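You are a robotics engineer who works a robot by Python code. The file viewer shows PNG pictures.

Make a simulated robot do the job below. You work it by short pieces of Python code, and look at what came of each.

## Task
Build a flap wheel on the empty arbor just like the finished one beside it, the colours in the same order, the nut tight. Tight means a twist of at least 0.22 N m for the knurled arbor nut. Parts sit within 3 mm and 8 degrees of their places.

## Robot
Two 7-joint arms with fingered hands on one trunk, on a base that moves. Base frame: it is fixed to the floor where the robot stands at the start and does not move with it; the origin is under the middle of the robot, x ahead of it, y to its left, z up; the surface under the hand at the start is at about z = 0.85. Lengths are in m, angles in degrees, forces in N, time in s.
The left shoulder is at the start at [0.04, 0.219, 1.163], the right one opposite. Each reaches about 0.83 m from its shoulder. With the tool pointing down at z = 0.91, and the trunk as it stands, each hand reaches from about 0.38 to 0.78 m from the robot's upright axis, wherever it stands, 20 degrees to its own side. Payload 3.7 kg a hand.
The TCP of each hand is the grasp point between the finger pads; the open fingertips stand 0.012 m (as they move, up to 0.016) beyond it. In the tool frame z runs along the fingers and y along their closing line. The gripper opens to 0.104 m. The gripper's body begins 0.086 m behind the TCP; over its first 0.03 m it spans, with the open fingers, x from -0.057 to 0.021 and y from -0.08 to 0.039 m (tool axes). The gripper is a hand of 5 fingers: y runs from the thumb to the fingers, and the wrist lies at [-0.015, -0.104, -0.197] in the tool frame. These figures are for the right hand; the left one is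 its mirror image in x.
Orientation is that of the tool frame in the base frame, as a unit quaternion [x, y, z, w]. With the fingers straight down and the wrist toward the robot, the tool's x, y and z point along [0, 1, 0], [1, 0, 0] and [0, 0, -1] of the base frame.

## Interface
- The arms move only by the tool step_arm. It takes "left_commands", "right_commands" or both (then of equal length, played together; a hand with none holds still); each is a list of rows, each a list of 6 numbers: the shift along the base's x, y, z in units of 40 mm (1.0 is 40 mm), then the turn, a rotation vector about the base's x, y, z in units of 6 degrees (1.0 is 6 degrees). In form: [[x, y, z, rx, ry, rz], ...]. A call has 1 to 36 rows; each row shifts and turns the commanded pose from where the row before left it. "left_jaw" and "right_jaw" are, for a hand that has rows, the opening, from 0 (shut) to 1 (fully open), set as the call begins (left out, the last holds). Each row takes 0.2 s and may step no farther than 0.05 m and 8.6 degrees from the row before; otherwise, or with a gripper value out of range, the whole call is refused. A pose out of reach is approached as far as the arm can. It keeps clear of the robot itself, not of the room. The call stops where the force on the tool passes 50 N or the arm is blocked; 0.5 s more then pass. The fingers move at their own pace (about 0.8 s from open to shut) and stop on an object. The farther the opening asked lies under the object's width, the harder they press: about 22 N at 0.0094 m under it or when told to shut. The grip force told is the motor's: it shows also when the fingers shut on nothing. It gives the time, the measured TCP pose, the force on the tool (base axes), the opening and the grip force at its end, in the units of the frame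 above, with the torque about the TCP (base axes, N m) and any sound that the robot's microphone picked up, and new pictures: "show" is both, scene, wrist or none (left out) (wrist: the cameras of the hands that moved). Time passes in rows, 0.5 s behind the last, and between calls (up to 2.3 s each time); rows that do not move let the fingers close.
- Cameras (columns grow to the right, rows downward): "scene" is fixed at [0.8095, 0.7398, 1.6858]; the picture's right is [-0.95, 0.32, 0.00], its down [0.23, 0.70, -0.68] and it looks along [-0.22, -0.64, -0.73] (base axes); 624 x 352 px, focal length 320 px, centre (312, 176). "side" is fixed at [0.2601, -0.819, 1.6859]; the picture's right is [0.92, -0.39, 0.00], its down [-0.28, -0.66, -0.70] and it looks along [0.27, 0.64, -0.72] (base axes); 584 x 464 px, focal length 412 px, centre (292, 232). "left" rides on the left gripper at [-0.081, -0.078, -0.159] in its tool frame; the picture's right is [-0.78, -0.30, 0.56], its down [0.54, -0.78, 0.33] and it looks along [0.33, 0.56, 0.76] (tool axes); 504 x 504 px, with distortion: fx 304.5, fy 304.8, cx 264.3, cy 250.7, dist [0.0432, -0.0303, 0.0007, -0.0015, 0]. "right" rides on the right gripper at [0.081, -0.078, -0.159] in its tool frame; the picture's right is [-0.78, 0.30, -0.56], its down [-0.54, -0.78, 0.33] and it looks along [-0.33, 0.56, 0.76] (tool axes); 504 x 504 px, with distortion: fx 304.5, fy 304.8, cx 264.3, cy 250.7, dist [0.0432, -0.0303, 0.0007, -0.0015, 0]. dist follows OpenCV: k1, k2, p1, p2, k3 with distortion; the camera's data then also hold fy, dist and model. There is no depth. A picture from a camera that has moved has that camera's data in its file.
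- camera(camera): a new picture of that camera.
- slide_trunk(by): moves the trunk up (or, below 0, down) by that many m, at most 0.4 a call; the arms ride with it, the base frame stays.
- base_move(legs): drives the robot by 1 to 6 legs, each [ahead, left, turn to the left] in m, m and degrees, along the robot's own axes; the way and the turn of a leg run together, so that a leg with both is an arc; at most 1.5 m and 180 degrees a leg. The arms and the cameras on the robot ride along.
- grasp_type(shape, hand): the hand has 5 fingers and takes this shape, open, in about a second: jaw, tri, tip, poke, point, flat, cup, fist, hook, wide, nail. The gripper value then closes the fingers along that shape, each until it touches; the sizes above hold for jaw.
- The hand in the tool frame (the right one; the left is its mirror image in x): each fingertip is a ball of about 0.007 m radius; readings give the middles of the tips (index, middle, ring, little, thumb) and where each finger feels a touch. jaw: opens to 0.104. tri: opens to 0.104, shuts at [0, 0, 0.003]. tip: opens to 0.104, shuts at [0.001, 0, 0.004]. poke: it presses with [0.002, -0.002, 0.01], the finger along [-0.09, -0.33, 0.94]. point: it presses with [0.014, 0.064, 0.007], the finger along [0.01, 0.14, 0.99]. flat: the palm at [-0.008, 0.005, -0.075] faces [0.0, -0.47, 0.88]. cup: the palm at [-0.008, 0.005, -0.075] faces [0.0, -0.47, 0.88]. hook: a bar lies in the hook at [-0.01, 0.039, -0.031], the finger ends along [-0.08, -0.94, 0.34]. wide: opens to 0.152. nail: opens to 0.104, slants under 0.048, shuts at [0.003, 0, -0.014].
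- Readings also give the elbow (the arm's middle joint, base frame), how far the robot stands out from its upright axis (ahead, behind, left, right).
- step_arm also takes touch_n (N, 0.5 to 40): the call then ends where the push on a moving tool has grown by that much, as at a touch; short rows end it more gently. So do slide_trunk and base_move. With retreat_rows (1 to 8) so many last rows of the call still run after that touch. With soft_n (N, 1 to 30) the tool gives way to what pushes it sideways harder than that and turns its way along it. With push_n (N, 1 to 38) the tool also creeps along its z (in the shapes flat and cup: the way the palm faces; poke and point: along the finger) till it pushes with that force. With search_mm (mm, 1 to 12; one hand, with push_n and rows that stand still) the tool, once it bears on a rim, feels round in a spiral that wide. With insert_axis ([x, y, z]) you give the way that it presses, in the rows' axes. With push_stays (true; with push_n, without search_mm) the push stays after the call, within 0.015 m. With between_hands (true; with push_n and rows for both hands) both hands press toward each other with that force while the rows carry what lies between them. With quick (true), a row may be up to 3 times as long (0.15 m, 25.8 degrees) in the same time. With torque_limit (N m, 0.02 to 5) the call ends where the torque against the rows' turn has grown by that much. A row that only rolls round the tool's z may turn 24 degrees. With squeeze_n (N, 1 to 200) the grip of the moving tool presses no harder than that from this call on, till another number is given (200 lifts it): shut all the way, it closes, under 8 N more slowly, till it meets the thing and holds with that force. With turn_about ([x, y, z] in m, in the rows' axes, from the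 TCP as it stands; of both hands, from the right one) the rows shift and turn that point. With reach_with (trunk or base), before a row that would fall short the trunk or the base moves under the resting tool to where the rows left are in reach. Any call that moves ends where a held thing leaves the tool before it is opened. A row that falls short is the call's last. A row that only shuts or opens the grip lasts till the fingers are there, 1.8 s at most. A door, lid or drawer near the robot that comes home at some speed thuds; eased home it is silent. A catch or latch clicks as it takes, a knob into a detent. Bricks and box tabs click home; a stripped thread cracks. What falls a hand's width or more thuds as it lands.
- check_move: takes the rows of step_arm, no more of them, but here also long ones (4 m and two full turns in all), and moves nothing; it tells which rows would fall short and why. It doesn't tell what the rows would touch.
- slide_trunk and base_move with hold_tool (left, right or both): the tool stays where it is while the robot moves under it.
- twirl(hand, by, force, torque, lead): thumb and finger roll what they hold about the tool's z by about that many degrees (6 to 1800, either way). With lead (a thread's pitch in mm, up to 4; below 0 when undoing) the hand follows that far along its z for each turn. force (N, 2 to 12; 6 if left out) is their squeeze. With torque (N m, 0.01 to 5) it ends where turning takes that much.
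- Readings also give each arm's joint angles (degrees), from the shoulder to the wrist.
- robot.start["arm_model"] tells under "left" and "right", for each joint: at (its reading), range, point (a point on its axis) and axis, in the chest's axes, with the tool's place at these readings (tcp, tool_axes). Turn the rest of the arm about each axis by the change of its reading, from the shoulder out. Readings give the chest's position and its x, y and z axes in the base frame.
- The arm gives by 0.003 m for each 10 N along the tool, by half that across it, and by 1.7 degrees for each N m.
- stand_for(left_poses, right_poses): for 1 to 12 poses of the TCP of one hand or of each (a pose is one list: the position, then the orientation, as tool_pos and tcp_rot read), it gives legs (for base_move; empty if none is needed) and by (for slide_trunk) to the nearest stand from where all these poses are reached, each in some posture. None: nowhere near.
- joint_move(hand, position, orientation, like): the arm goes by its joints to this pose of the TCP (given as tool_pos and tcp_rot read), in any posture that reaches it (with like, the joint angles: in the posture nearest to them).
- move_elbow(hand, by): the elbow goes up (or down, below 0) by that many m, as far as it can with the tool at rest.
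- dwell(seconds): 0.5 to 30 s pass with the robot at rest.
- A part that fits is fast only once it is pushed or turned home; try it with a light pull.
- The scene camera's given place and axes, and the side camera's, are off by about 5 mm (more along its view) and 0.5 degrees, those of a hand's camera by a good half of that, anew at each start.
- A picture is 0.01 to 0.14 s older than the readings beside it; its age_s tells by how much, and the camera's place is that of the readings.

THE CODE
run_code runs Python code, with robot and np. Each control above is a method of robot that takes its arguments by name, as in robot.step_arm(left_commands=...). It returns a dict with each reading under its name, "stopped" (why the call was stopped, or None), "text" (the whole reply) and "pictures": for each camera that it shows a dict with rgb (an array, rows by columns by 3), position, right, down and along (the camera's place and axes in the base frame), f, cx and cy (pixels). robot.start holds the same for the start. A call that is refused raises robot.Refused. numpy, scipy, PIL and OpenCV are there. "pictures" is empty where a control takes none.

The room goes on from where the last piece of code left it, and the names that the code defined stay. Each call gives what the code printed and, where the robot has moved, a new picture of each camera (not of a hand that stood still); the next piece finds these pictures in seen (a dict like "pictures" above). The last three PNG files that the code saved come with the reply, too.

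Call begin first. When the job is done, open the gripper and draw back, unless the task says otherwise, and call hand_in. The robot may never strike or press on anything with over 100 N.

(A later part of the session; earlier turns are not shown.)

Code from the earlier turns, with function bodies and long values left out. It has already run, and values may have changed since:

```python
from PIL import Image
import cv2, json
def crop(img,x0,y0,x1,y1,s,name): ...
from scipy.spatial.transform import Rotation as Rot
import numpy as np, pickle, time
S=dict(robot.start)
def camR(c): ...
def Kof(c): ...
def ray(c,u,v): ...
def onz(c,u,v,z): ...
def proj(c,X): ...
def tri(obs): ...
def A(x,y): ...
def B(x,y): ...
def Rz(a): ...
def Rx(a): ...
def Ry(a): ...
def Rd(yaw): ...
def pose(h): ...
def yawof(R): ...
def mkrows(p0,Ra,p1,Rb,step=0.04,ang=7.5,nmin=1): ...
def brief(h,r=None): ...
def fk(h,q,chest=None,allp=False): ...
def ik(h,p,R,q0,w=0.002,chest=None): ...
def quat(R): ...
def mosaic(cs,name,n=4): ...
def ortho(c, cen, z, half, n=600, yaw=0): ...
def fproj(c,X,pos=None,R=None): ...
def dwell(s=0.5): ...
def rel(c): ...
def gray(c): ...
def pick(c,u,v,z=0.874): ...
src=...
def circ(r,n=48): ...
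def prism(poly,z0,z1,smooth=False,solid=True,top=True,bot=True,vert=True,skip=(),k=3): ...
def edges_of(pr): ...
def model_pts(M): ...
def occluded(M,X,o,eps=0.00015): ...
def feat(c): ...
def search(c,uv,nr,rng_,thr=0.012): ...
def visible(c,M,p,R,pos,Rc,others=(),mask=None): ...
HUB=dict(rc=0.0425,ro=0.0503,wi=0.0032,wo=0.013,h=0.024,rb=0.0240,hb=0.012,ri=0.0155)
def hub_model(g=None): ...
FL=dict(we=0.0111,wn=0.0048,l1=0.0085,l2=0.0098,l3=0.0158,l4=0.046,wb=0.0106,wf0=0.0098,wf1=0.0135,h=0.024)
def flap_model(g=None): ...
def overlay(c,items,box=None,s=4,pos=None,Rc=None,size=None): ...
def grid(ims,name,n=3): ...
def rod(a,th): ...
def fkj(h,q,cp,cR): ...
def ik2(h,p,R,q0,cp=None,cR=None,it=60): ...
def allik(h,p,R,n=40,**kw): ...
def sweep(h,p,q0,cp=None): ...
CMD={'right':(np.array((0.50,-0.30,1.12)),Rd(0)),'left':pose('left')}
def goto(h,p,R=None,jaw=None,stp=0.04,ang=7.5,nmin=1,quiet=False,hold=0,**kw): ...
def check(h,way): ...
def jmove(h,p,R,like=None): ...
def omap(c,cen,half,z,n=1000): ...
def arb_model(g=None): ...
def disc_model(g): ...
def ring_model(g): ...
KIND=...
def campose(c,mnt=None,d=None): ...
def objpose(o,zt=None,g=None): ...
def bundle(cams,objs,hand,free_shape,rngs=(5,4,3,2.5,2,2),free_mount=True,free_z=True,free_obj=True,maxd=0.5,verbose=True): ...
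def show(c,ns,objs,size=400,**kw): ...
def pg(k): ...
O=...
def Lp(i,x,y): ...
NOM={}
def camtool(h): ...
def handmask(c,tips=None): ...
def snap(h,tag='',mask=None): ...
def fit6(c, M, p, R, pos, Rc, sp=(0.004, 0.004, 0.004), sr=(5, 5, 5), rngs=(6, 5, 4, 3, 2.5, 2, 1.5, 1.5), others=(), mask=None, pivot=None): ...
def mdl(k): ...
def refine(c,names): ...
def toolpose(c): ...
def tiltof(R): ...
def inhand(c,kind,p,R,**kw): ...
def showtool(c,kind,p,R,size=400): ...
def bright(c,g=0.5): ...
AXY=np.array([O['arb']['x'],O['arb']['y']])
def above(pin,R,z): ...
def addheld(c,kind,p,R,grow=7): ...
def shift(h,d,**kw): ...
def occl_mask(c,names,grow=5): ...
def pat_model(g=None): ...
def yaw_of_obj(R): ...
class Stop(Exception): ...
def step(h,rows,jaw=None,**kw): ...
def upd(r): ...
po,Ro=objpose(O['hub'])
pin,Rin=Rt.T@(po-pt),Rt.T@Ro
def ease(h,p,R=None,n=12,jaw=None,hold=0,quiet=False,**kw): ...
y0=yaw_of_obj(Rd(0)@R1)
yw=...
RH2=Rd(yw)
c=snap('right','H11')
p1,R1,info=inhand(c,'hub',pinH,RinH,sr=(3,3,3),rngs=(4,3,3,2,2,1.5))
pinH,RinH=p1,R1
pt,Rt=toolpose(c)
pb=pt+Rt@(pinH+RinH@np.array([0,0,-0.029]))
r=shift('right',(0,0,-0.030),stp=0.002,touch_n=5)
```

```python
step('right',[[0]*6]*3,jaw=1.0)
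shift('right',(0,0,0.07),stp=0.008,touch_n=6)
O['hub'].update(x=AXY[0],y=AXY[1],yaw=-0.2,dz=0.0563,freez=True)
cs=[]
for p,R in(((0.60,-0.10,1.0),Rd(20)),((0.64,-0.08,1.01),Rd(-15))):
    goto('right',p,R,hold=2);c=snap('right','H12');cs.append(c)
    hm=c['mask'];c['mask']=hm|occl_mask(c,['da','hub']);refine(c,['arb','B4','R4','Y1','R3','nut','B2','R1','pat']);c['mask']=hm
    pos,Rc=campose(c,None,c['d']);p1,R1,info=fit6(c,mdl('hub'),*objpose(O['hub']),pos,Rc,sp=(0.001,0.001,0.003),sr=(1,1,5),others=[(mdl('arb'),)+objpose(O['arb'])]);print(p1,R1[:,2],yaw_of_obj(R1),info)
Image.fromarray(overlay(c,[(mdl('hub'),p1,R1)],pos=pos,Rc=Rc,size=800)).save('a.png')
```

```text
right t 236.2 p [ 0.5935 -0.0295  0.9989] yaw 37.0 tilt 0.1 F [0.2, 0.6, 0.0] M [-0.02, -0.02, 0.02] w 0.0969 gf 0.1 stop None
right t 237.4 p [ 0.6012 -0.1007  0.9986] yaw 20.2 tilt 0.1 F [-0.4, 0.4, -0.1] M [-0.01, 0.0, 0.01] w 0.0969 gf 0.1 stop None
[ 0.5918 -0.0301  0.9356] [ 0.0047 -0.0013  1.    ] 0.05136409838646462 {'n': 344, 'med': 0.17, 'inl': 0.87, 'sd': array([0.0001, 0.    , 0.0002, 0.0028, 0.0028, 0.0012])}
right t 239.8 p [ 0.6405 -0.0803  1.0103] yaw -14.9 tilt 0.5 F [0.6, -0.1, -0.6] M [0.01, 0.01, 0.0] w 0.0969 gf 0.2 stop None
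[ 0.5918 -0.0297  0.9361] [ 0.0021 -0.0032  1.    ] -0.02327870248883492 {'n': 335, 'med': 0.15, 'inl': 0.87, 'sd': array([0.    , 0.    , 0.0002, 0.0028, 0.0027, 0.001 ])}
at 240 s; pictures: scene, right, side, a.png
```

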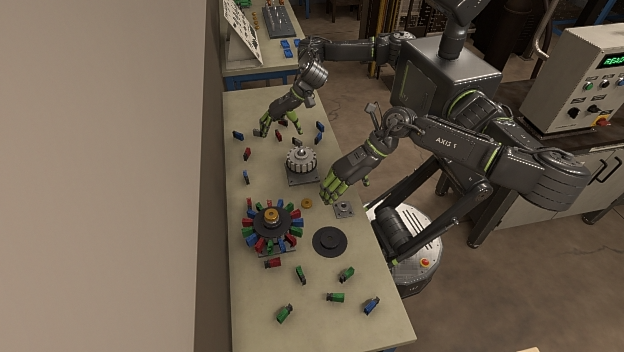

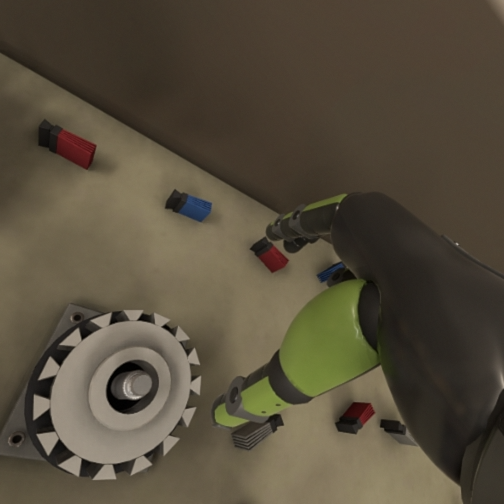

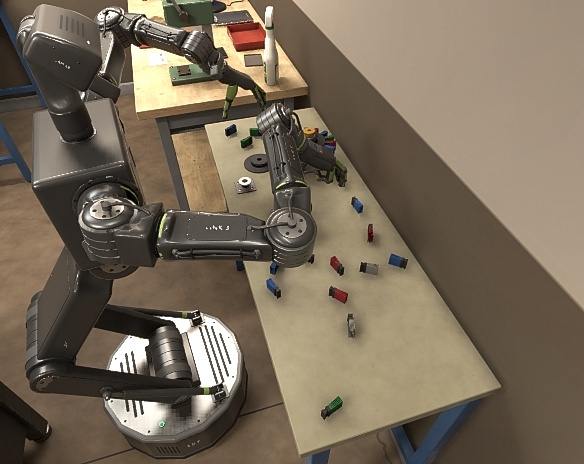

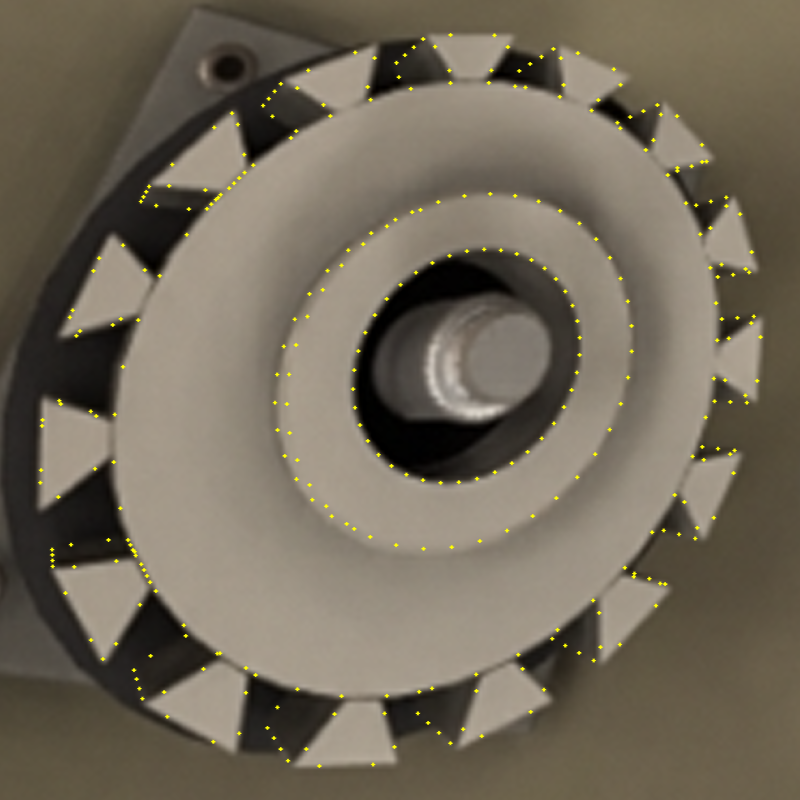

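```python
O['hub'].update(x=0.5918,y=-0.0299,yaw=0.0,dz=0.0563)
GX=0.030;GZ=0.0025;R0S=0.0424
FM=mdl('flap');HM=mdl('hub');AMd=mdl('arb')
HELD={};SLOT={}
def wrap(a): return (a+180)%360-180
def psi(h,phi,opp=False): return wrap(phi+(90 if h=='right' else -90)+(180 if opp else 0))
def totool(c,p,R):
    return c['cR'].T@(p-c['cp']),c['cR'].T@R
def fit_in_tool(c,M,p,R,others=(),**kw):
    # p,R in the base frame; fitted with the commanded tool pose as the reference
    pc,Rc=camtool(c['hand']);pos=c['cp']+c['tRm']@pc;Rcam=c['tRm']@Rc
    p1,R1,info=fit6(c,M,p,R,pos,Rcam,others=others,**kw);info['cam']=(pos,Rcam);return p1,R1,info
def look(h,tag='x'):
    c=snap(h,tag);c['tRm']=camR(c)@NOM[h][1].T;return c
def ov(c,M,p,R,info,size=400,box=None): return overlay(c,[(M,p,R)],pos=info['cam'][0],Rc=info['cam'][1],size=size,box=box)
def grasp_pose(h,o,opp=False,gx=GX):
    p,R=objpose(o);return p+R@np.array([gx,0,-GZ]),Rd(psi(h,o['yaw'],opp))
def travel(h,p,R,z=1.02,jaw=None):
    p0,Ra=CMD[h];ya,yb=yawof(Ra),yawof(R);way=[]
    if p0[2]<z-0.01: way.append((np.r_[p0[:2],z],Ra))
    z=max(z,p0[2]) if p0[2]<1.07 else z
    n=int(abs(yb-ya)//100)+1
    for i in range(1,n+1):
        way.append((np.r_[p0[:2]+(p[:2]-p0[:2])*i/n,max(z,p[2])],R if i==n else Rd(ya+(yb-ya)*i/n)))
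    way.append((np.array(p),R))
    r=check(h,way)
    if 'every row' not in r['text']: raise Stop(r['text'])
    for i,(pp,RR_) in enumerate(way):
        if np.linalg.norm(pp-CMD[h][0])>1e-4 or i<len(way)-1: goto(h,pp,RR_,jaw=jaw if i>0 or len(way)<3 else None,stp=0.03,ang=7,quiet=True)
PICS=[]
def pick(h,n,opp=False,gx=GX,sq=12,jw=0.27):
    o=O[n];pg_,Rg=grasp_pose(h,o,opp,gx)
    travel(h,pg_+[0,0,0.05],Rg,jaw=jw)
    goto(h,pg_+[0,0,0.02],Rg,jaw=jw,stp=0.01,hold=2,quiet=True)
    c=look(h);p1,R1,info=fit_in_tool(c,FM,*objpose(o),sp=(0.004,0.004,0.0015),sr=(0.4,0.4,5),pivot=(0.022,0,-0.014))
    print(n,'seen',(p1-objpose(o)[0])*1000,'yaw %.1f'%yaw_of_obj(R1),info['n'],info['med'],info['inl']);PICS.append(ov(c,FM,p1,R1,info))
    if info['inl']<0.5: raise Stop('poor fit')
    pg2=p1+R1@np.array([gx,0,-GZ]);pg2[2]=pg_[2]+np.clip(pg2[2]-pg_[2],-0.001,0.0015);Rg=Rd(psi(h,yaw_of_obj(R1),opp))
    goto(h,pg2+[0,0,0.016],Rg,quiet=True)
    r=goto(h,pg2,Rg,stp=0.004,touch_n=3,quiet=True)
    if r['stopped']: raise Stop('touched')
    step(h,[[0]*6]*3,jaw=0.0,squeeze_n=sq);print('  grip',S[h+'_width'],S[h+'_finger_force'],S.get(h+'_touch'))
    if S[h+'_width']<0.004: raise Stop('empty')
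    pin,Rin=Rg.T@(p1-pg2),Rg.T@R1
    shift(h,(0,0,0.012),stp=0.004,quiet=True);shift(h,(0,0,0.04),stp=0.015,hold=1,quiet=True)
    HELD[h]=[n,pin,Rin];measure_held(h,sr=(6,6,6),sp=(0.002,0.002,0.002))
def measure_held(h,c=None,sr=(2,2,2),sp=(0.001,0.001,0.001),pic=True):
    c=c or look(h);n,pin,Rin=HELD[h]
    p1,R1,info=inhand(c,'flap',pin,Rin,sp=sp,sr=sr,pivot=(GX,0,-0.006),rngs=(5,4,3,2.5,2,1.5,1.5) if sr[0]>3 else (3,2,2,1.5,1.5))
    HELD[h]=[n,p1,R1];Rw=Rd(0)@R1
    print('  held',p1*1000,'yaw %.1f'%yaw_of_obj(Rw),'up',np.degrees(Rw[:2,2]).round(1),info['n'],info['med'],info['inl'],'sd',(info['sd'][:3]*1000).round(2),np.degrees(info['sd'][3:]).round(2))
    if pic: PICS.append(showtool(c,'flap',p1,R1))
    return info
PICS.clear();pick('right','B2');grid(PICS,'a.png',2)
```

```text
B2 seen [-0.7468 -0.4236  0.4868] yaw -134.4 72 0.15 0.9
  grip 0.0071 12.2 [[0.0073, 0.0032, 0.0045], [-0.0089, 0.0054, 0.0035], None, None, [-0.0003, -0.0074, 0.0032]]
  held [28.8717  0.0291 -2.033 ] yaw -91.2 up [ 2. -0.] 54 0.22 0.89 sd [0.32 0.45 0.78] [0.56 0.48 0.8 ]
at 252 s; pictures: scene, right, side, a.png
```

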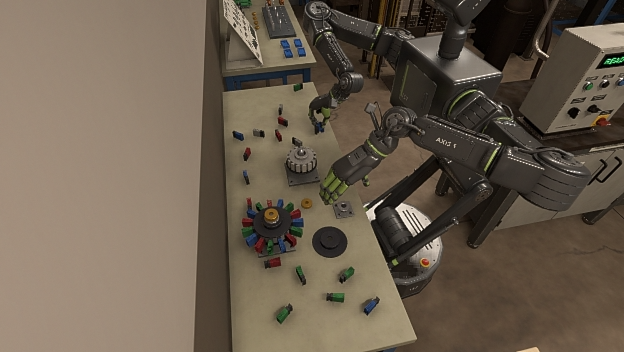

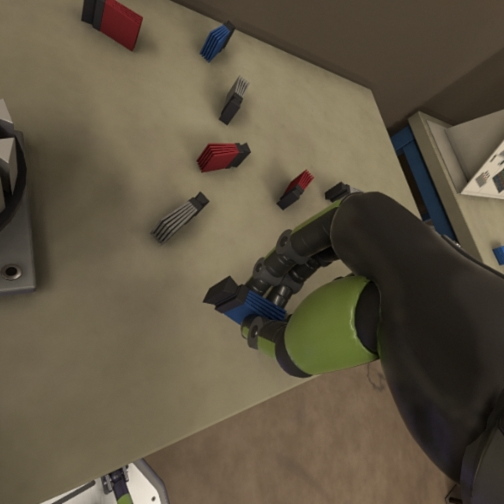

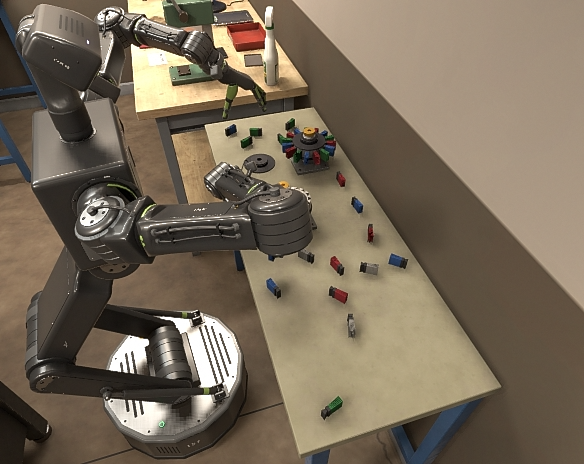

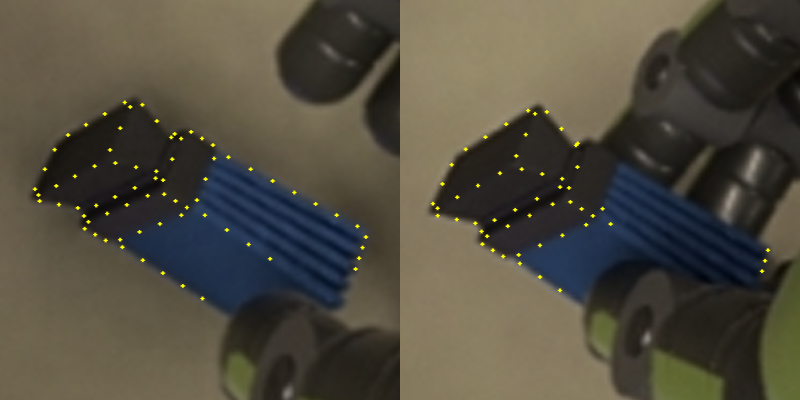

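```python
def feat(c):
    if 'feat' not in c: c['feat']=cv2.GaussianBlur(np.sqrt(c['rgb'].astype(np.float32)/255+0.01),(0,0),0.5)
    return c['feat']
_fm0=flap_model
def flap_model(g=None):
    M=_fm0(g)
    for pr,k in zip(M,(5,4,12)): pr['k']=k;pr['kv']=8
    return M
exec(src[src.index('def edges_of'):src.index('def model_pts')].replace("(np.arange(4)+0.5)/4","(np.arange(pr.get('kv',4))+0.5)/pr.get('kv',4)").replace("np.repeat(P_,4,0)","np.repeat(P_,pr.get('kv',4),0)").replace("(4*n,1)","(pr.get('kv',4)*n,1)"))
KIND['flap']=(flap_model,FL);FM=mdl('flap')
_hm0=hub_model
def hub_model(g=None):
    M=_hm0(g)
    for pr in M[3:]: pr['k']=3
    return M
KIND['hub']=(hub_model,HUB);HM=mdl('hub')
def slot_pose(k,hp=None,hR=None,dz=0.0):
    if hp is None: hp,hR=objpose(O['hub'])
    R=Rz(yaw_of_obj(hR)+24*k);return hp+R@np.array([R0S,0,dz]),R
def placed(hp=None,hR=None): return [(FM,)+slot_pose(k,hp,hR,FL['h']-HUB['h']) for k in SLOT]
def tool_for(h,p,R):
    n,pin,Rin=HELD[h];Rt=R@Rin.T;return p-Rt@pin,Rt
def see_hub(c,held=None,**kw):
    hp,hR=objpose(O['hub']);oth=[(AMd,)+objpose(O['arb'])]+placed()
    if held is not None: oth.append((FM,c['cp']+c['tRm']@held[1],c['tRm']@held[2]))
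    a=dict(sp=(0.002,0.002,0.0015),sr=(0.3,0.3,3),rngs=(4,3,2.5,2,1.5,1.5));a.update(kw)
    return fit_in_tool(c,HM,hp,hR,others=oth,**a)
def align(h,k,gap=0.004,iters=4,tol=0.00035):
    for it in range(iters):
        c=look(h);n,pin,Rin=HELD[h]
        hp,hR,info=see_hub(c,HELD[h])
        if info['inl']<0.5: PICS.append(ov(c,HM,hp,hR,info));raise Stop('poor hub fit %s'%info['inl'])
        O['hub']['yaw']=yaw_of_obj(hR)
        ps,Rs=slot_pose(k,hp,hR,FL['h']+gap)
        pf,Rf=c['cp']+c['tRm']@pin,c['tRm']@Rin
        ref=np.array([0.004,0,-FL['h']]);e=(ps+Rs@ref)-(pf+Rf@ref);rv=Rot.from_matrix(Rs@Rf.T).as_rotvec(degrees=True)
        print('  align',it,'err(rad,tan,z)',(Rs.T@e*1000).round(2),'rot',(Rs.T@rv).round(1),'hub',((hp-objpose(O['hub'])[0])*1000).round(1),'yaw %.2f'%yaw_of_obj(hR),info['n'],info['inl'])
        if (np.linalg.norm(e[:2])<tol and np.abs(rv).max()<0.8) or it==iters-1:
            m=fproj(c,pf+Rf@ref,*info['cam'])[0];PICS.append(overlay(c,[(HM,hp,hR),(FM,pf,Rf)],pos=info['cam'][0],Rc=info['cam'][1],size=400,box=(m[0]-45,m[1]-55,m[0]+55,m[1]+45)));return e
        dR=Rot.from_rotvec(rv,degrees=True).as_matrix() if np.abs(rv).max()>0.5 else np.eye(3)
        pb=pf+Rf@ref;pt=pb+e+dR@(c['cp']-pb)
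        goto(h,pt+[0,0,0.003],dR@CMD[h][1],quiet=True);goto(h,pt,stp=0.0015,hold=1,quiet=True)
def approach(h,k):
    p,R=slot_pose(k,dz=FL['h']+0.005);pt,Rt=tool_for(h,p,R)
    travel(h,pt+[0,0,0.045],Rt,z=1.015)
    measure_held(h)
    goto(h,pt+[0,0,0.006],Rt,stp=0.015,quiet=True);goto(h,pt,Rt,stp=0.003,hold=1,quiet=True)
PICS.clear();measure_held('right',sr=(4,4,4));approach('right',10);align('right',10);grid(PICS,'a.png',3)
```

```text
held [28.7781  0.1983 -1.3463] yaw -92.0 up [1.3 0.4] 91 0.18 0.89 sd [0.22 0.31 0.56] [0.38 0.37 0.58]
  held [28.451  -1.0572 -1.6649] yaw -89.6 up [ 1.8 -0.3] 92 0.17 0.9 sd [0.23 0.3  0.56] [0.33 0.38 0.57]
  align 0 err(rad,tan,z) [ 1.51  0.39 -1.14] rot [ 0.2 -0.7 -2.4] hub [-1.4 -1.   0. ] yaw -0.04 388 0.88
  align 1 err(rad,tan,z) [-0.22  0.02  0.45] rot [ 0.1  0.1 -0.2] hub [-1.5 -0.7  0.5] yaw 0.05 389 0.89
at 259 s; pictures: scene, right, side, a.png
```

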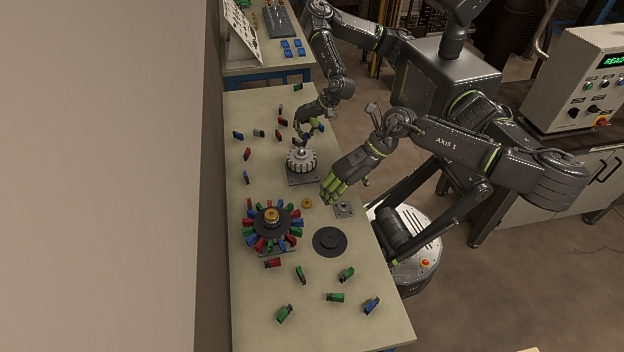

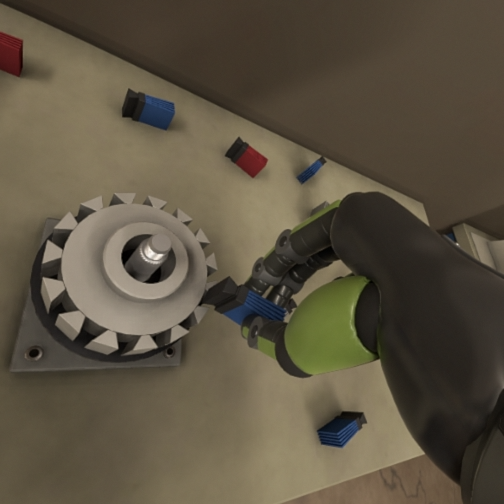

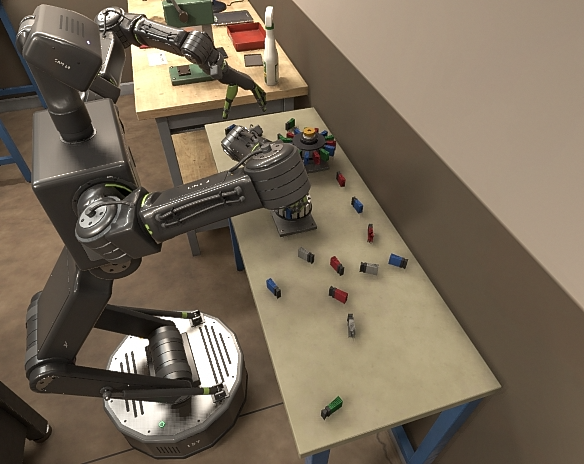

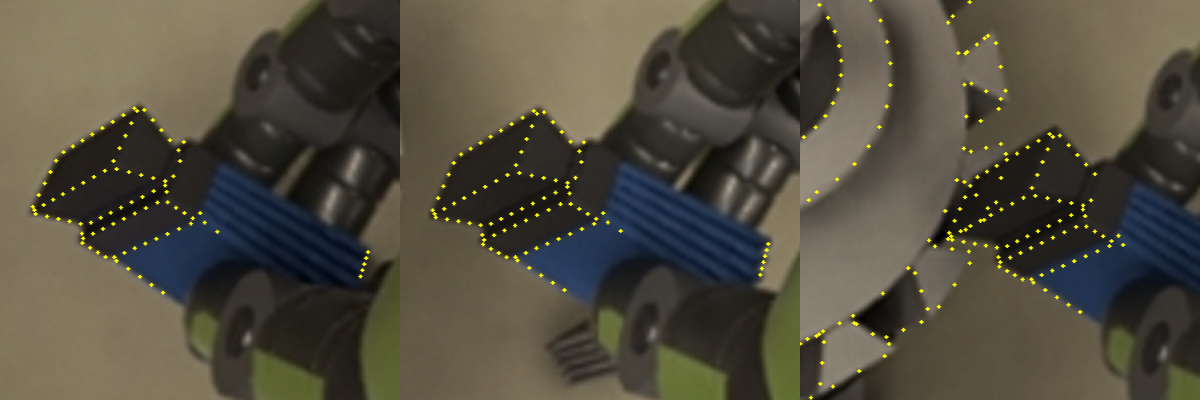

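```python
def align(h,k,gap=0.004,iters=5,tol=0.00035):
    for it in range(iters):
        c=look(h);n,pin,Rin=HELD[h]
        pin,Rin,fi=inhand(c,'flap',pin,Rin,sp=(0.0007,0.001,0.0004),sr=(1,1,2),pivot=(GX,0,-0.006),rngs=(3,2.5,2,1.5,1.5));HELD[h]=[n,pin,Rin]
        hp,hR,info=see_hub(c,HELD[h])
        if info['inl']<0.5 or fi['inl']<0.5: PICS.append(ov(c,HM,hp,hR,info));PICS.append(showtool(c,'flap',pin,Rin));raise Stop('poor fit %s %s'%(info['inl'],fi['inl']))
        O['hub']['yaw']=yaw_of_obj(hR)
        ps,Rs=slot_pose(k,hp,hR,FL['h']+gap)
        pf,Rf=c['cp']+c['tRm']@pin,c['tRm']@Rin
        ref=np.array([0.004,0,-FL['h']]);e=(ps+Rs@ref)-(pf+Rf@ref);rv=Rot.from_matrix(Rs@Rf.T).as_rotvec(degrees=True)
        print('  align',it,'err(rad,tan,z)',(Rs.T@e*1000).round(2),'rot',(Rs.T@rv).round(1),'hub',((hp-objpose(O['hub'])[0])*1000).round(1),'yaw %.2f'%yaw_of_obj(hR),info['inl'],'pin',(pin*1000).round(1),fi['inl'])
        if (np.linalg.norm(e[:2])<tol and np.abs(rv).max()<1.0) or it==iters-1:
            m=fproj(c,pf+Rf@ref,*info['cam'])[0];PICS.append(overlay(c,[(HM,hp,hR),(FM,pf,Rf)],pos=info['cam'][0],Rc=info['cam'][1],size=400,box=(m[0]-50,m[1]-55,m[0]+50,m[1]+45)));return e
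        dR=Rot.from_rotvec(rv,degrees=True).as_matrix() if np.abs(rv).max()>0.7 else np.eye(3)
        pb=pf+Rf@ref;pt=pb+e+dR@(c['cp']-pb)
        goto(h,pt+[0,0,0.003],dR@CMD[h][1],quiet=True);goto(h,pt,stp=0.0015,hold=1,quiet=True)
PICS.clear();e=align('right',10)
r=shift('right',(0,0,e[2]-0.004-0.017),stp=0.0015,touch_n=2.5)
c=look('right');measure_held('right',c);PICS.append(cv2.resize(c['rgb'][220:380,150:310],(400,400),interpolation=cv2.INTER_CUBIC));grid(PICS,'a.png',3)
```

```text
align 0 err(rad,tan,z) [-0.03 -0.67  0.63] rot [-0.   0.3  0.8] hub [-1.5 -0.7  0.5] yaw 0.05 0.88 pin [28.8 -0.4 -1.5] 0.96
  align 1 err(rad,tan,z) [ 0.31 -0.18  0.14] rot [ 1.1 -0.4  0.2] hub [-1.9 -0.5  0.7] yaw -0.05 0.88 pin [28.9 -0.3 -1.5] 0.91
  align 2 err(rad,tan,z) [-0.14  0.15  0.33] rot [ 0.2 -0.   0.3] hub [-1.8 -0.4  1. ] yaw 0.06 0.88 pin [28.9 -0.2 -1.4] 0.93
right t 265.7 p [ 0.5563 -0.091   0.946 ] yaw -29.4 tilt 2.7 F [0.0, 0.1, -0.6] M [0.01, -0.01, 0.0] w 0.0068 gf 12.3 stop None
  held [28.6736 -0.2076 -1.4246] yaw -91.1 up [ 2.2 -0.9] 93 0.28 0.74 sd [0.29 0.32 0.65] [0.39 0.53 0.53]
at 266 s; pictures: scene, right, side, a.png
```

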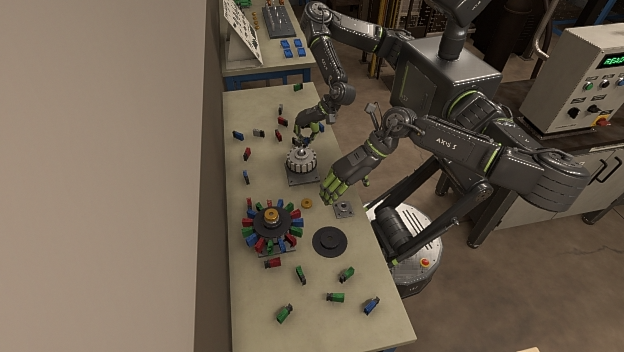

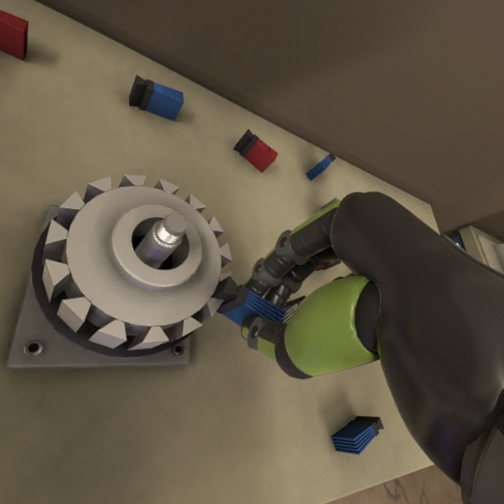

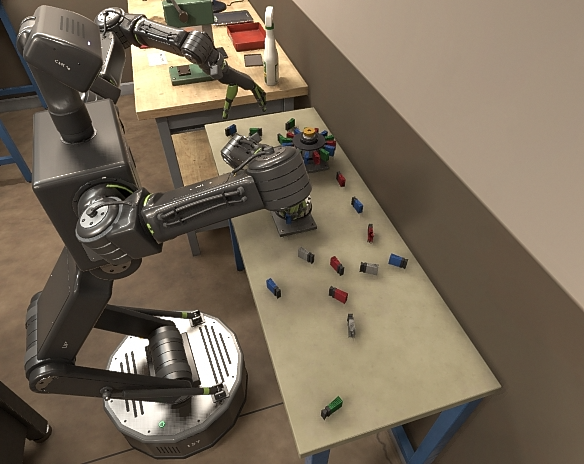

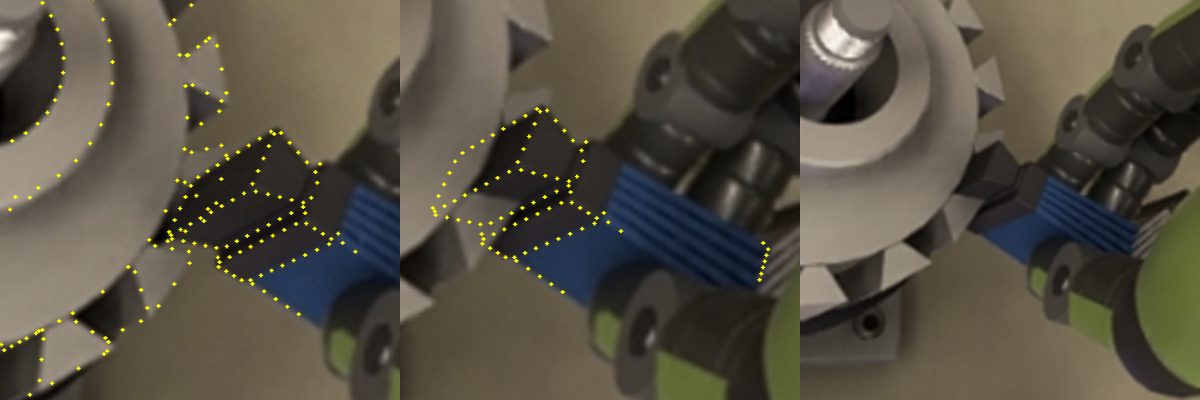

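```python
def check_slot(h,k,c=None,dz0=0.0):
    c=c or look(h);hp,hR,info=see_hub(c);O['hub']['yaw']=yaw_of_obj(hR);best=None
    for dz in(0,0.004,0.008,0.012):
        ps,Rs=slot_pose(k,hp,hR,FL['h']-HUB['h']+dz)
        oth=[(HM,hp,hR),(AMd,)+objpose(O['arb'])]+[(FM,)+slot_pose(j,hp,hR,FL['h']-HUB['h']) for j in SLOT if j!=k]
        p1,R1,fi=fit6(c,FM,ps,Rs,*info['cam'],sp=(0.0007,0.0007,0.003),sr=(2,2,2),others=oth,rngs=(4,3,2.5,2,1.5,1.5))
        if best is None or fi['inl']>best[2]['inl']+0.02: best=(p1,R1,fi)
    p1,R1,fi=best;ps,Rs=slot_pose(k,hp,hR,FL['h']-HUB['h'])
    d=Rs.T@(p1-ps);rv=Rot.from_matrix(Rs.T@R1).as_rotvec(degrees=True)
    print('  slot',k,'off',(d*1000).round(1),'rot',rv.round(1),fi['n'],fi['inl'],'hub yaw %.2f'%O['hub']['yaw'],info['inl'])
    m=fproj(c,p1+R1@[0.015,0,-0.01],*info['cam'])[0];PICS.append(overlay(c,[(FM,p1,R1)],pos=info['cam'][0],Rc=info['cam'][1],size=400,box=(m[0]-60,m[1]-60,m[0]+60,m[1]+60)))
    return d,rv,fi
def release(h,k,jw=0.19):
    r=step(h,[[0]*6]*3,jaw=jw);SLOT[k]=HELD[h][0];HELD[h]=None
    shift(h,(0,0,0.02),stp=0.005,quiet=True)
    p,R=slot_pose(k)
    goto(h,CMD[h][0]+R@np.array([0.012,0,0.025]),Rd(yawof(CMD[h][1])),jaw=0.3,stp=0.015,hold=1,quiet=True)
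PICS.clear();release('right',10);check_slot('right',10);grid(PICS,'a.png',1)
```

```text
slot 10 off [0.5 0.2 0.2] rot [ 1.1  4.4 -0.3] 109 0.82 hub yaw -0.35 0.86
at 270 s; pictures: scene, right, side, a.png
```

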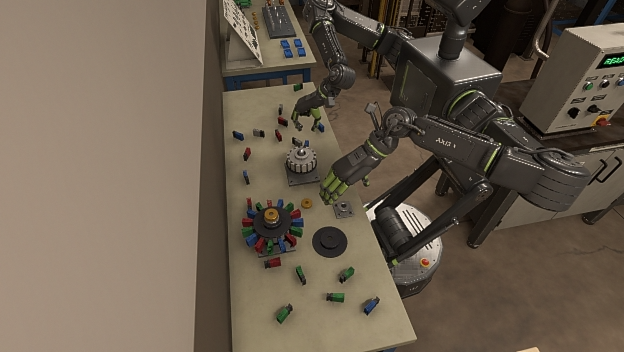

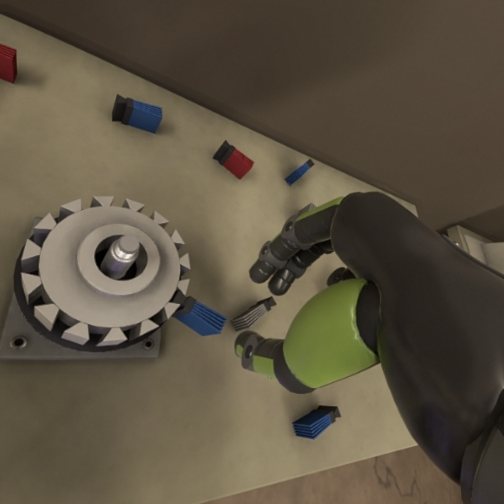

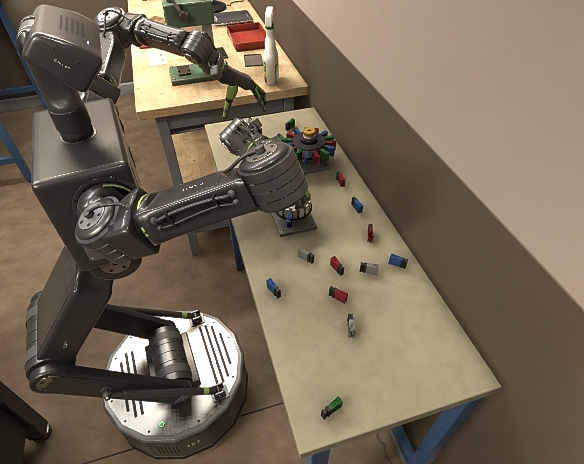

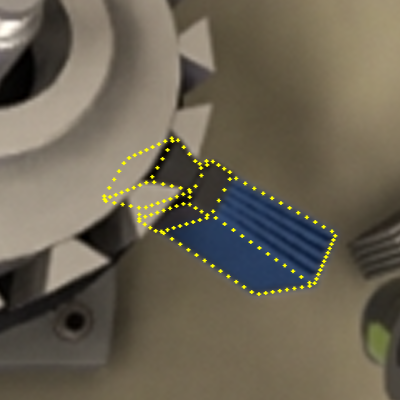

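```python
def insert(h,k,depth=0.0175):
    for attempt in range(3):
        e=align(h,k)
        z0=CMD[h][0][2]+e[2]-0.004   # TCP height at which the root reaches the hub's top
        p0,Ra=CMD[h]
        r=goto(h,np.r_[p0[:2],z0-depth],stp=0.0015,touch_n=2.5,quiet=True)
        got=z0-CMD[h][0][2]
        if not r['stopped']: return got
        print('  touch at depth %.1f mm'%(got*1000),S[h+'_force'],S.get(h+'_touch'))
        if got>0.011: return got
        goto(h,np.r_[p0[:2],z0+0.006],Ra,stp=0.003,hold=1,quiet=True);measure_held(h,sr=(4,4,4))
    raise Stop('no insertion')
def do(h,n,k,**kw):
    assert 'GBR'[k%3]==n[0] and k not in SLOT
    if not HELD.get(h): pick(h,n,**kw)
    assert HELD[h][0]==n
    approach(h,k);insert(h,k);release(h,k);d,rv,fi=check_slot(h,k);O[n]['placed']=True
    if d[2]>0.0025 or fi['inl']<0.5: raise Stop('not seated')
PICS.clear()
try: do('right','R3',11)
finally: grid(PICS,'a.png',3)
```

```text
R3 seen [-1.0171 -1.2854  0.2172] yaw -119.0 122 0.17 0.93
  grip 0.0066 11.9 [[0.0081, 0.0043, 0.0049], [-0.0084, 0.0038, 0.0036], None, None, [-0.0002, -0.0079, 0.0027]]
  held [28.7503  1.7821 -2.816 ] yaw -95.1 up [ 2.1 -1.4] 88 0.16 0.94 sd [0.26 0.35 0.69] [0.37 0.38 0.57]
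  held [28.7263  1.0779 -3.3096] yaw -93.8 up [ 3.1 -1.8] 88 0.18 0.89 sd [0.23 0.3  0.58] [0.33 0.4  0.54]
  align 0 err(rad,tan,z) [ 0.58 -1.1  -0.34] rot [ 1.1 -0.3 -1. ] hub [-2.1 -0.1  1.1] yaw -0.38 0.89 pin [28.8  1.5 -3.3] 0.88
  align 1 err(rad,tan,z) [-0.19 -0.49  0.35] rot [ 0.2 -0.1  0. ] hub [-2.5  0.2  1.6] yaw -0.42 0.91 pin [28.9  1.5 -3.4] 0.92
  align 2 err(rad,tan,z) [-0.43 -0.08 -0.37] rot [ 0.1 -0.1 -0.1] hub [-2.5  0.6  1.3] yaw -0.46 0.89 pin [28.9  1.5 -3.5] 0.92
  align 3 err(rad,tan,z) [-0.47  0.33  0.72] rot [-0.6  1.2  0.4] hub [-2.1  0.5  1.4] yaw -0.45 0.9 pin [29.   1.3 -2.8] 0.93
  align 4 err(rad,tan,z) [ 1.23  1.31 -0.24] rot [ 0.2 -1.4 -2.5] hub [-2.2  0.1  1.7] yaw -0.46 0.89 pin [29.3 -0.  -3.6] 0.82
right t 294.3 p [ 0.5843 -0.1005  0.9595] yaw -1.4 tilt 3.0 F [0.1, -0.4, 0.5] M [0.03, -0.03, -0.01] w 0.0065 gf 12.1 stop stopped in row 7 (right hand): the force on the tool changed by as much as was asked; the commanded pose now lies on the row's line, as far along as the tool got
  touch at depth 3.2 mm [0.1, -0.4, 0.5] [[0.0089, 0.0041, 0.0037], [-0.0088, 0.0043, 0.0034], None, None, [-0.0013, -0.0074, 0.0023]]
  held [28.9114  0.3934 -3.7338] yaw -93.5 up [ 2.6 -2.1] 89 0.18 0.92 sd [0.23 0.29 0.56] [0.33 0.39 0.46]
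  align 0 err(rad,tan,z) [ 0.82  1.73 -3.53] rot [-0.2 -1.4 -1.2] hub [-0.9  0.1  0.4] yaw -0.53 0.9 pin [28.9  0.4 -3.8] 0.92
  align 1 err(rad,tan,z) [ 0.06 -0.89  0.65] rot [-0.4  0.4  1.6] hub [-0.7  0.4  0.8] yaw -0.57 0.91 pin [29.4  1.2 -3.4] 0.86
  align 2 err(rad,tan,z) [ 0.68 -0.25 -0.23] rot [-0.5  0.3 -0.1] hub [-1.  -0.4  0.5] yaw -0.52 0.91 pin [29.4  1.1 -3.4] 0.9
  align 3 err(rad,tan,z) [-0.48 -0.51 -0.2 ] rot [-0.3  0.1 -0.1] hub [-1.4 -0.   0.4] yaw -0.58 0.91 pin [29.2  1.1 -3.4] 0.92
  align 4 err(rad,tan,z) [-0.19  0.7   1.07] rot [-0.1  0.  -0.4] hub [-0.9  0.   1.5] yaw -0.57 0.88 pin [29.1  1.  -3.5] 0.88
right t 303.6 p [ 0.5842 -0.1011  0.9579] yaw -1.9 tilt 3.1 F [0.5, 0.2, 1.0] M [0.03, -0.04, -0.04] w 0.0068 gf 11.8 stop stopped in row 8 (right hand): the force on the tool changed by as much as was asked; the commanded pose now lies on the row's line, as far along as the tool got
  touch at depth 5.0 mm [0.5, 0.2, 1.0] [[0.0096, 0.0037, 0.0033], [-0.0096, 0.004, 0.0044], None, None, [-0.0001, -0.0085, 0.0036]]
  held [29.2246  0.6148 -3.7475] yaw -93.6 up [ 2.2 -1.8] 89 0.17 0.91 sd [0.23 0.29 0.56] [0.32 0.38 0.54]
  align 0 err(rad,tan,z) [ 0.33  2.8  -2.37] rot [ 0.4 -0.3 -2.1] hub [ 0.  -0.3  1.4] yaw -0.44 0.9 pin [29.2  0.6 -3.8] 0.93
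  align 1 err(rad,tan,z) [-0.1  -0.36 -0.85] rot [0.1 0.1 0.2] hub [-0.1 -0.2  0.5] yaw -0.58 0.91 pin [29.3  0.7 -3.8] 0.88
  align 2 err(rad,tan,z) [ 0.04 -0.31  0.66] rot [0.1 0.2 0.3] hub [-0.3 -0.3  1.1] yaw -0.64 0.89 pin [29.3  0.8 -3.8] 0.91
  slot 11 off [-0.2 -0.1  1.2] rot [ 1.2  3.1 -0.8] 110 0.82 hub yaw -0.59 0.85
at 315 s; pictures: scene, right, side, a.png
```

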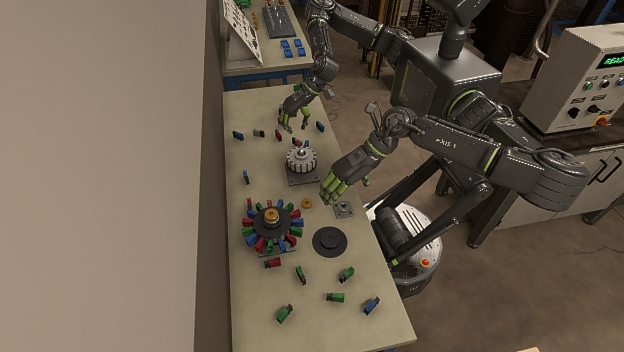

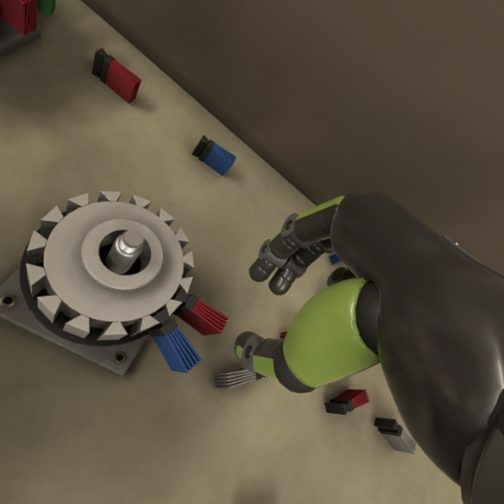

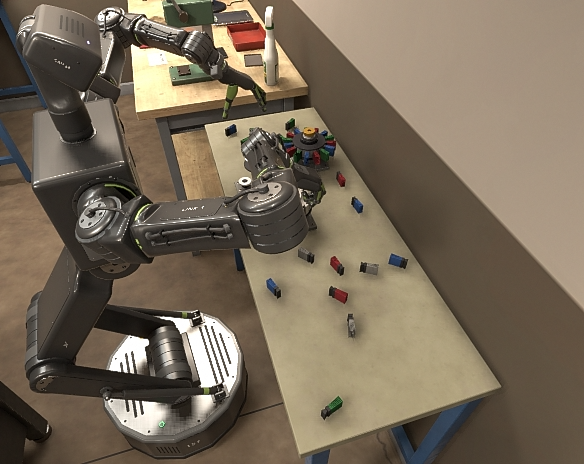

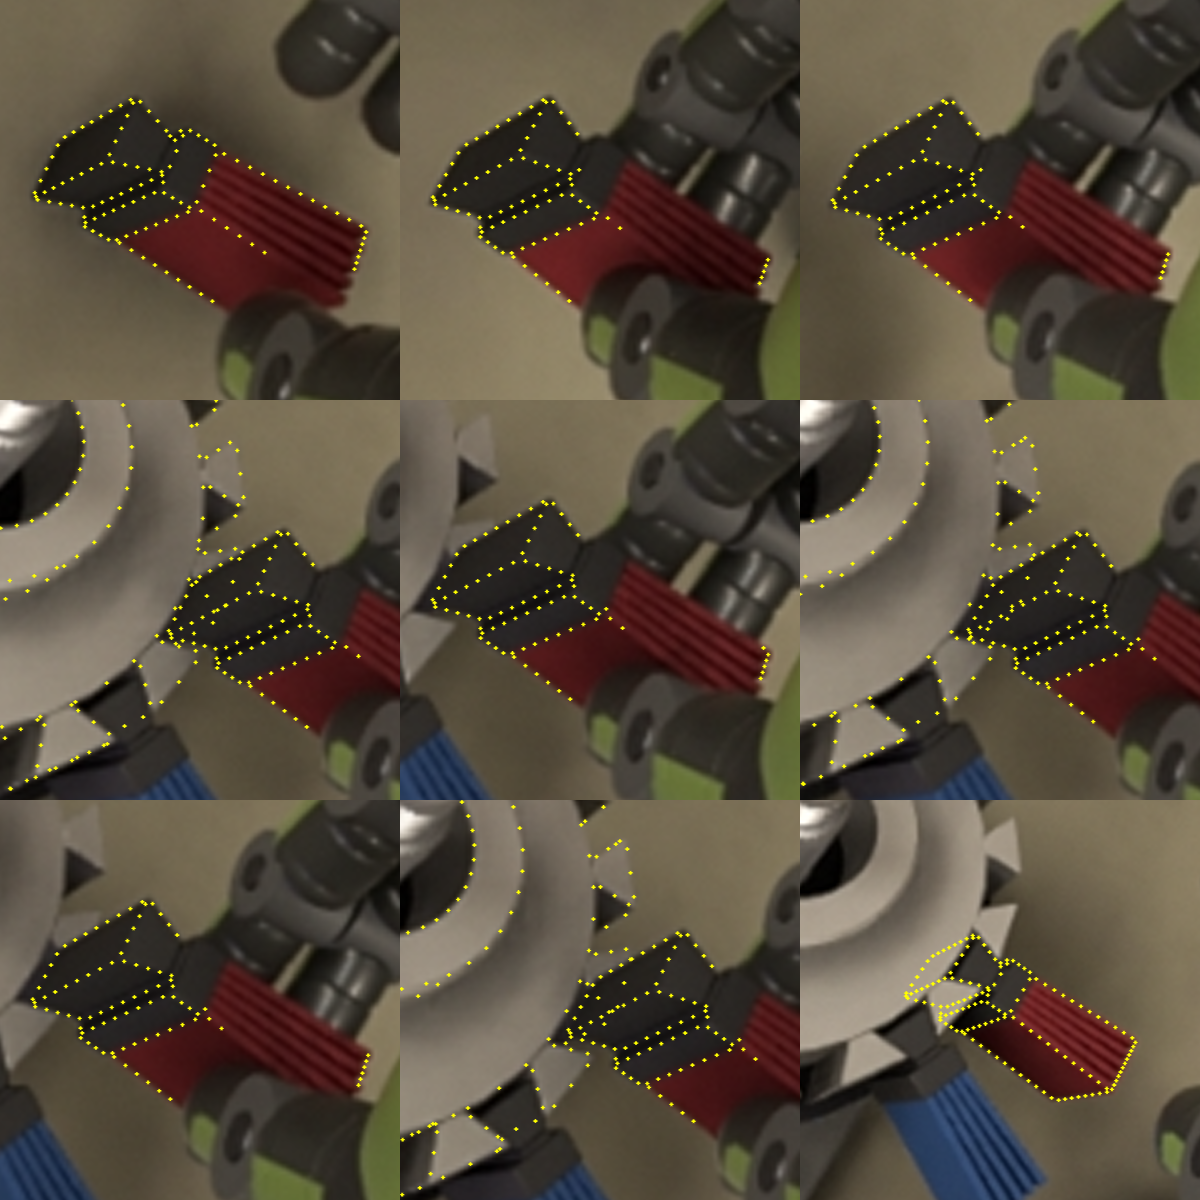

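```python
PICS.clear();pick('right','B4')
def probe(h,n=5):
    for i in range(n):
        step(h,[[0,0,0.08,0,0,0],[0,0,-0.08,0,0,0],[0]*6]);measure_held(h,pic=False);
    print(S[h+'_width'],S[h+'_finger_force'])
probe('right')
step('right',[[0]*6]*3,jaw=0.02,squeeze_n=200);print(S['right_width'],S['right_finger_force'])
probe('right')
grid(PICS,'a.png',2)
```

```text
B4 seen [ 0.8471 -0.4768  0.7708] yaw -88.2 127 0.15 0.91
  grip 0.0084 11.6 [[0.0093, 0.0071, 0.0026], [-0.0079, 0.0074, 0.0038], None, None, [0.0005, -0.0046, 0.003]]
  held [29.3641  2.5158 -3.013 ] yaw -92.9 up [ 1.8 -1.4] 89 0.17 0.87 sd [0.26 0.35 0.67] [0.35 0.39 0.52]
  held [29.2668  2.592  -2.8717] yaw -92.9 up [ 1.9 -1.5] 89 0.19 0.9 sd [0.22 0.3  0.57] [0.33 0.39 0.49]
  held [29.2891  2.5989 -2.8513] yaw -93.0 up [ 1.8 -1.4] 89 0.14 0.91 sd [0.22 0.3  0.57] [0.34 0.38 0.5 ]
  held [29.3032  2.5655 -2.8754] yaw -92.9 up [ 1.8 -1.4] 89 0.15 0.89 sd [0.22 0.3  0.57] [0.34 0.38 0.49]
  held [29.3611  2.4645 -3.0272] yaw -93.0 up [ 1.7 -1.3] 91 0.16 0.88 sd [0.22 0.29 0.54] [0.32 0.37 0.48]
  held [29.364   2.4339 -2.8297] yaw -93.3 up [ 1.4 -0.9] 90 0.15 0.89 sd [0.22 0.29 0.54] [0.33 0.38 0.51]
0.0083 12.4
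0.0077 13.4
  held [29.2226  2.8181 -2.5046] yaw -93.9 up [ 1.6 -0.5] 91 0.15 0.87 sd [0.22 0.3  0.57] [0.33 0.38 0.47]
  held [29.2098  2.8555 -2.4539] yaw -94.0 up [ 1.6 -0.5] 91 0.12 0.88 sd [0.23 0.31 0.59] [0.33 0.37 0.48]
  held [29.183   2.8415 -2.5074] yaw -94.0 up [ 1.6 -0.6] 90 0.15 0.91 sd [0.23 0.31 0.58] [0.33 0.38 0.49]
  held [29.2169  2.8641 -2.438 ] yaw -94.0 up [ 1.6 -0.5] 91 0.16 0.9 sd [0.23 0.31 0.6 ] [0.33 0.37 0.48]
  held [29.182   2.8961 -2.4383] yaw -94.1 up [ 1.6 -0.5] 90 0.14 0.9 sd [0.23 0.3  0.58] [0.33 0.37 0.48]
0.008 14.2
at 335 s; pictures: scene, right, side, a.png
```

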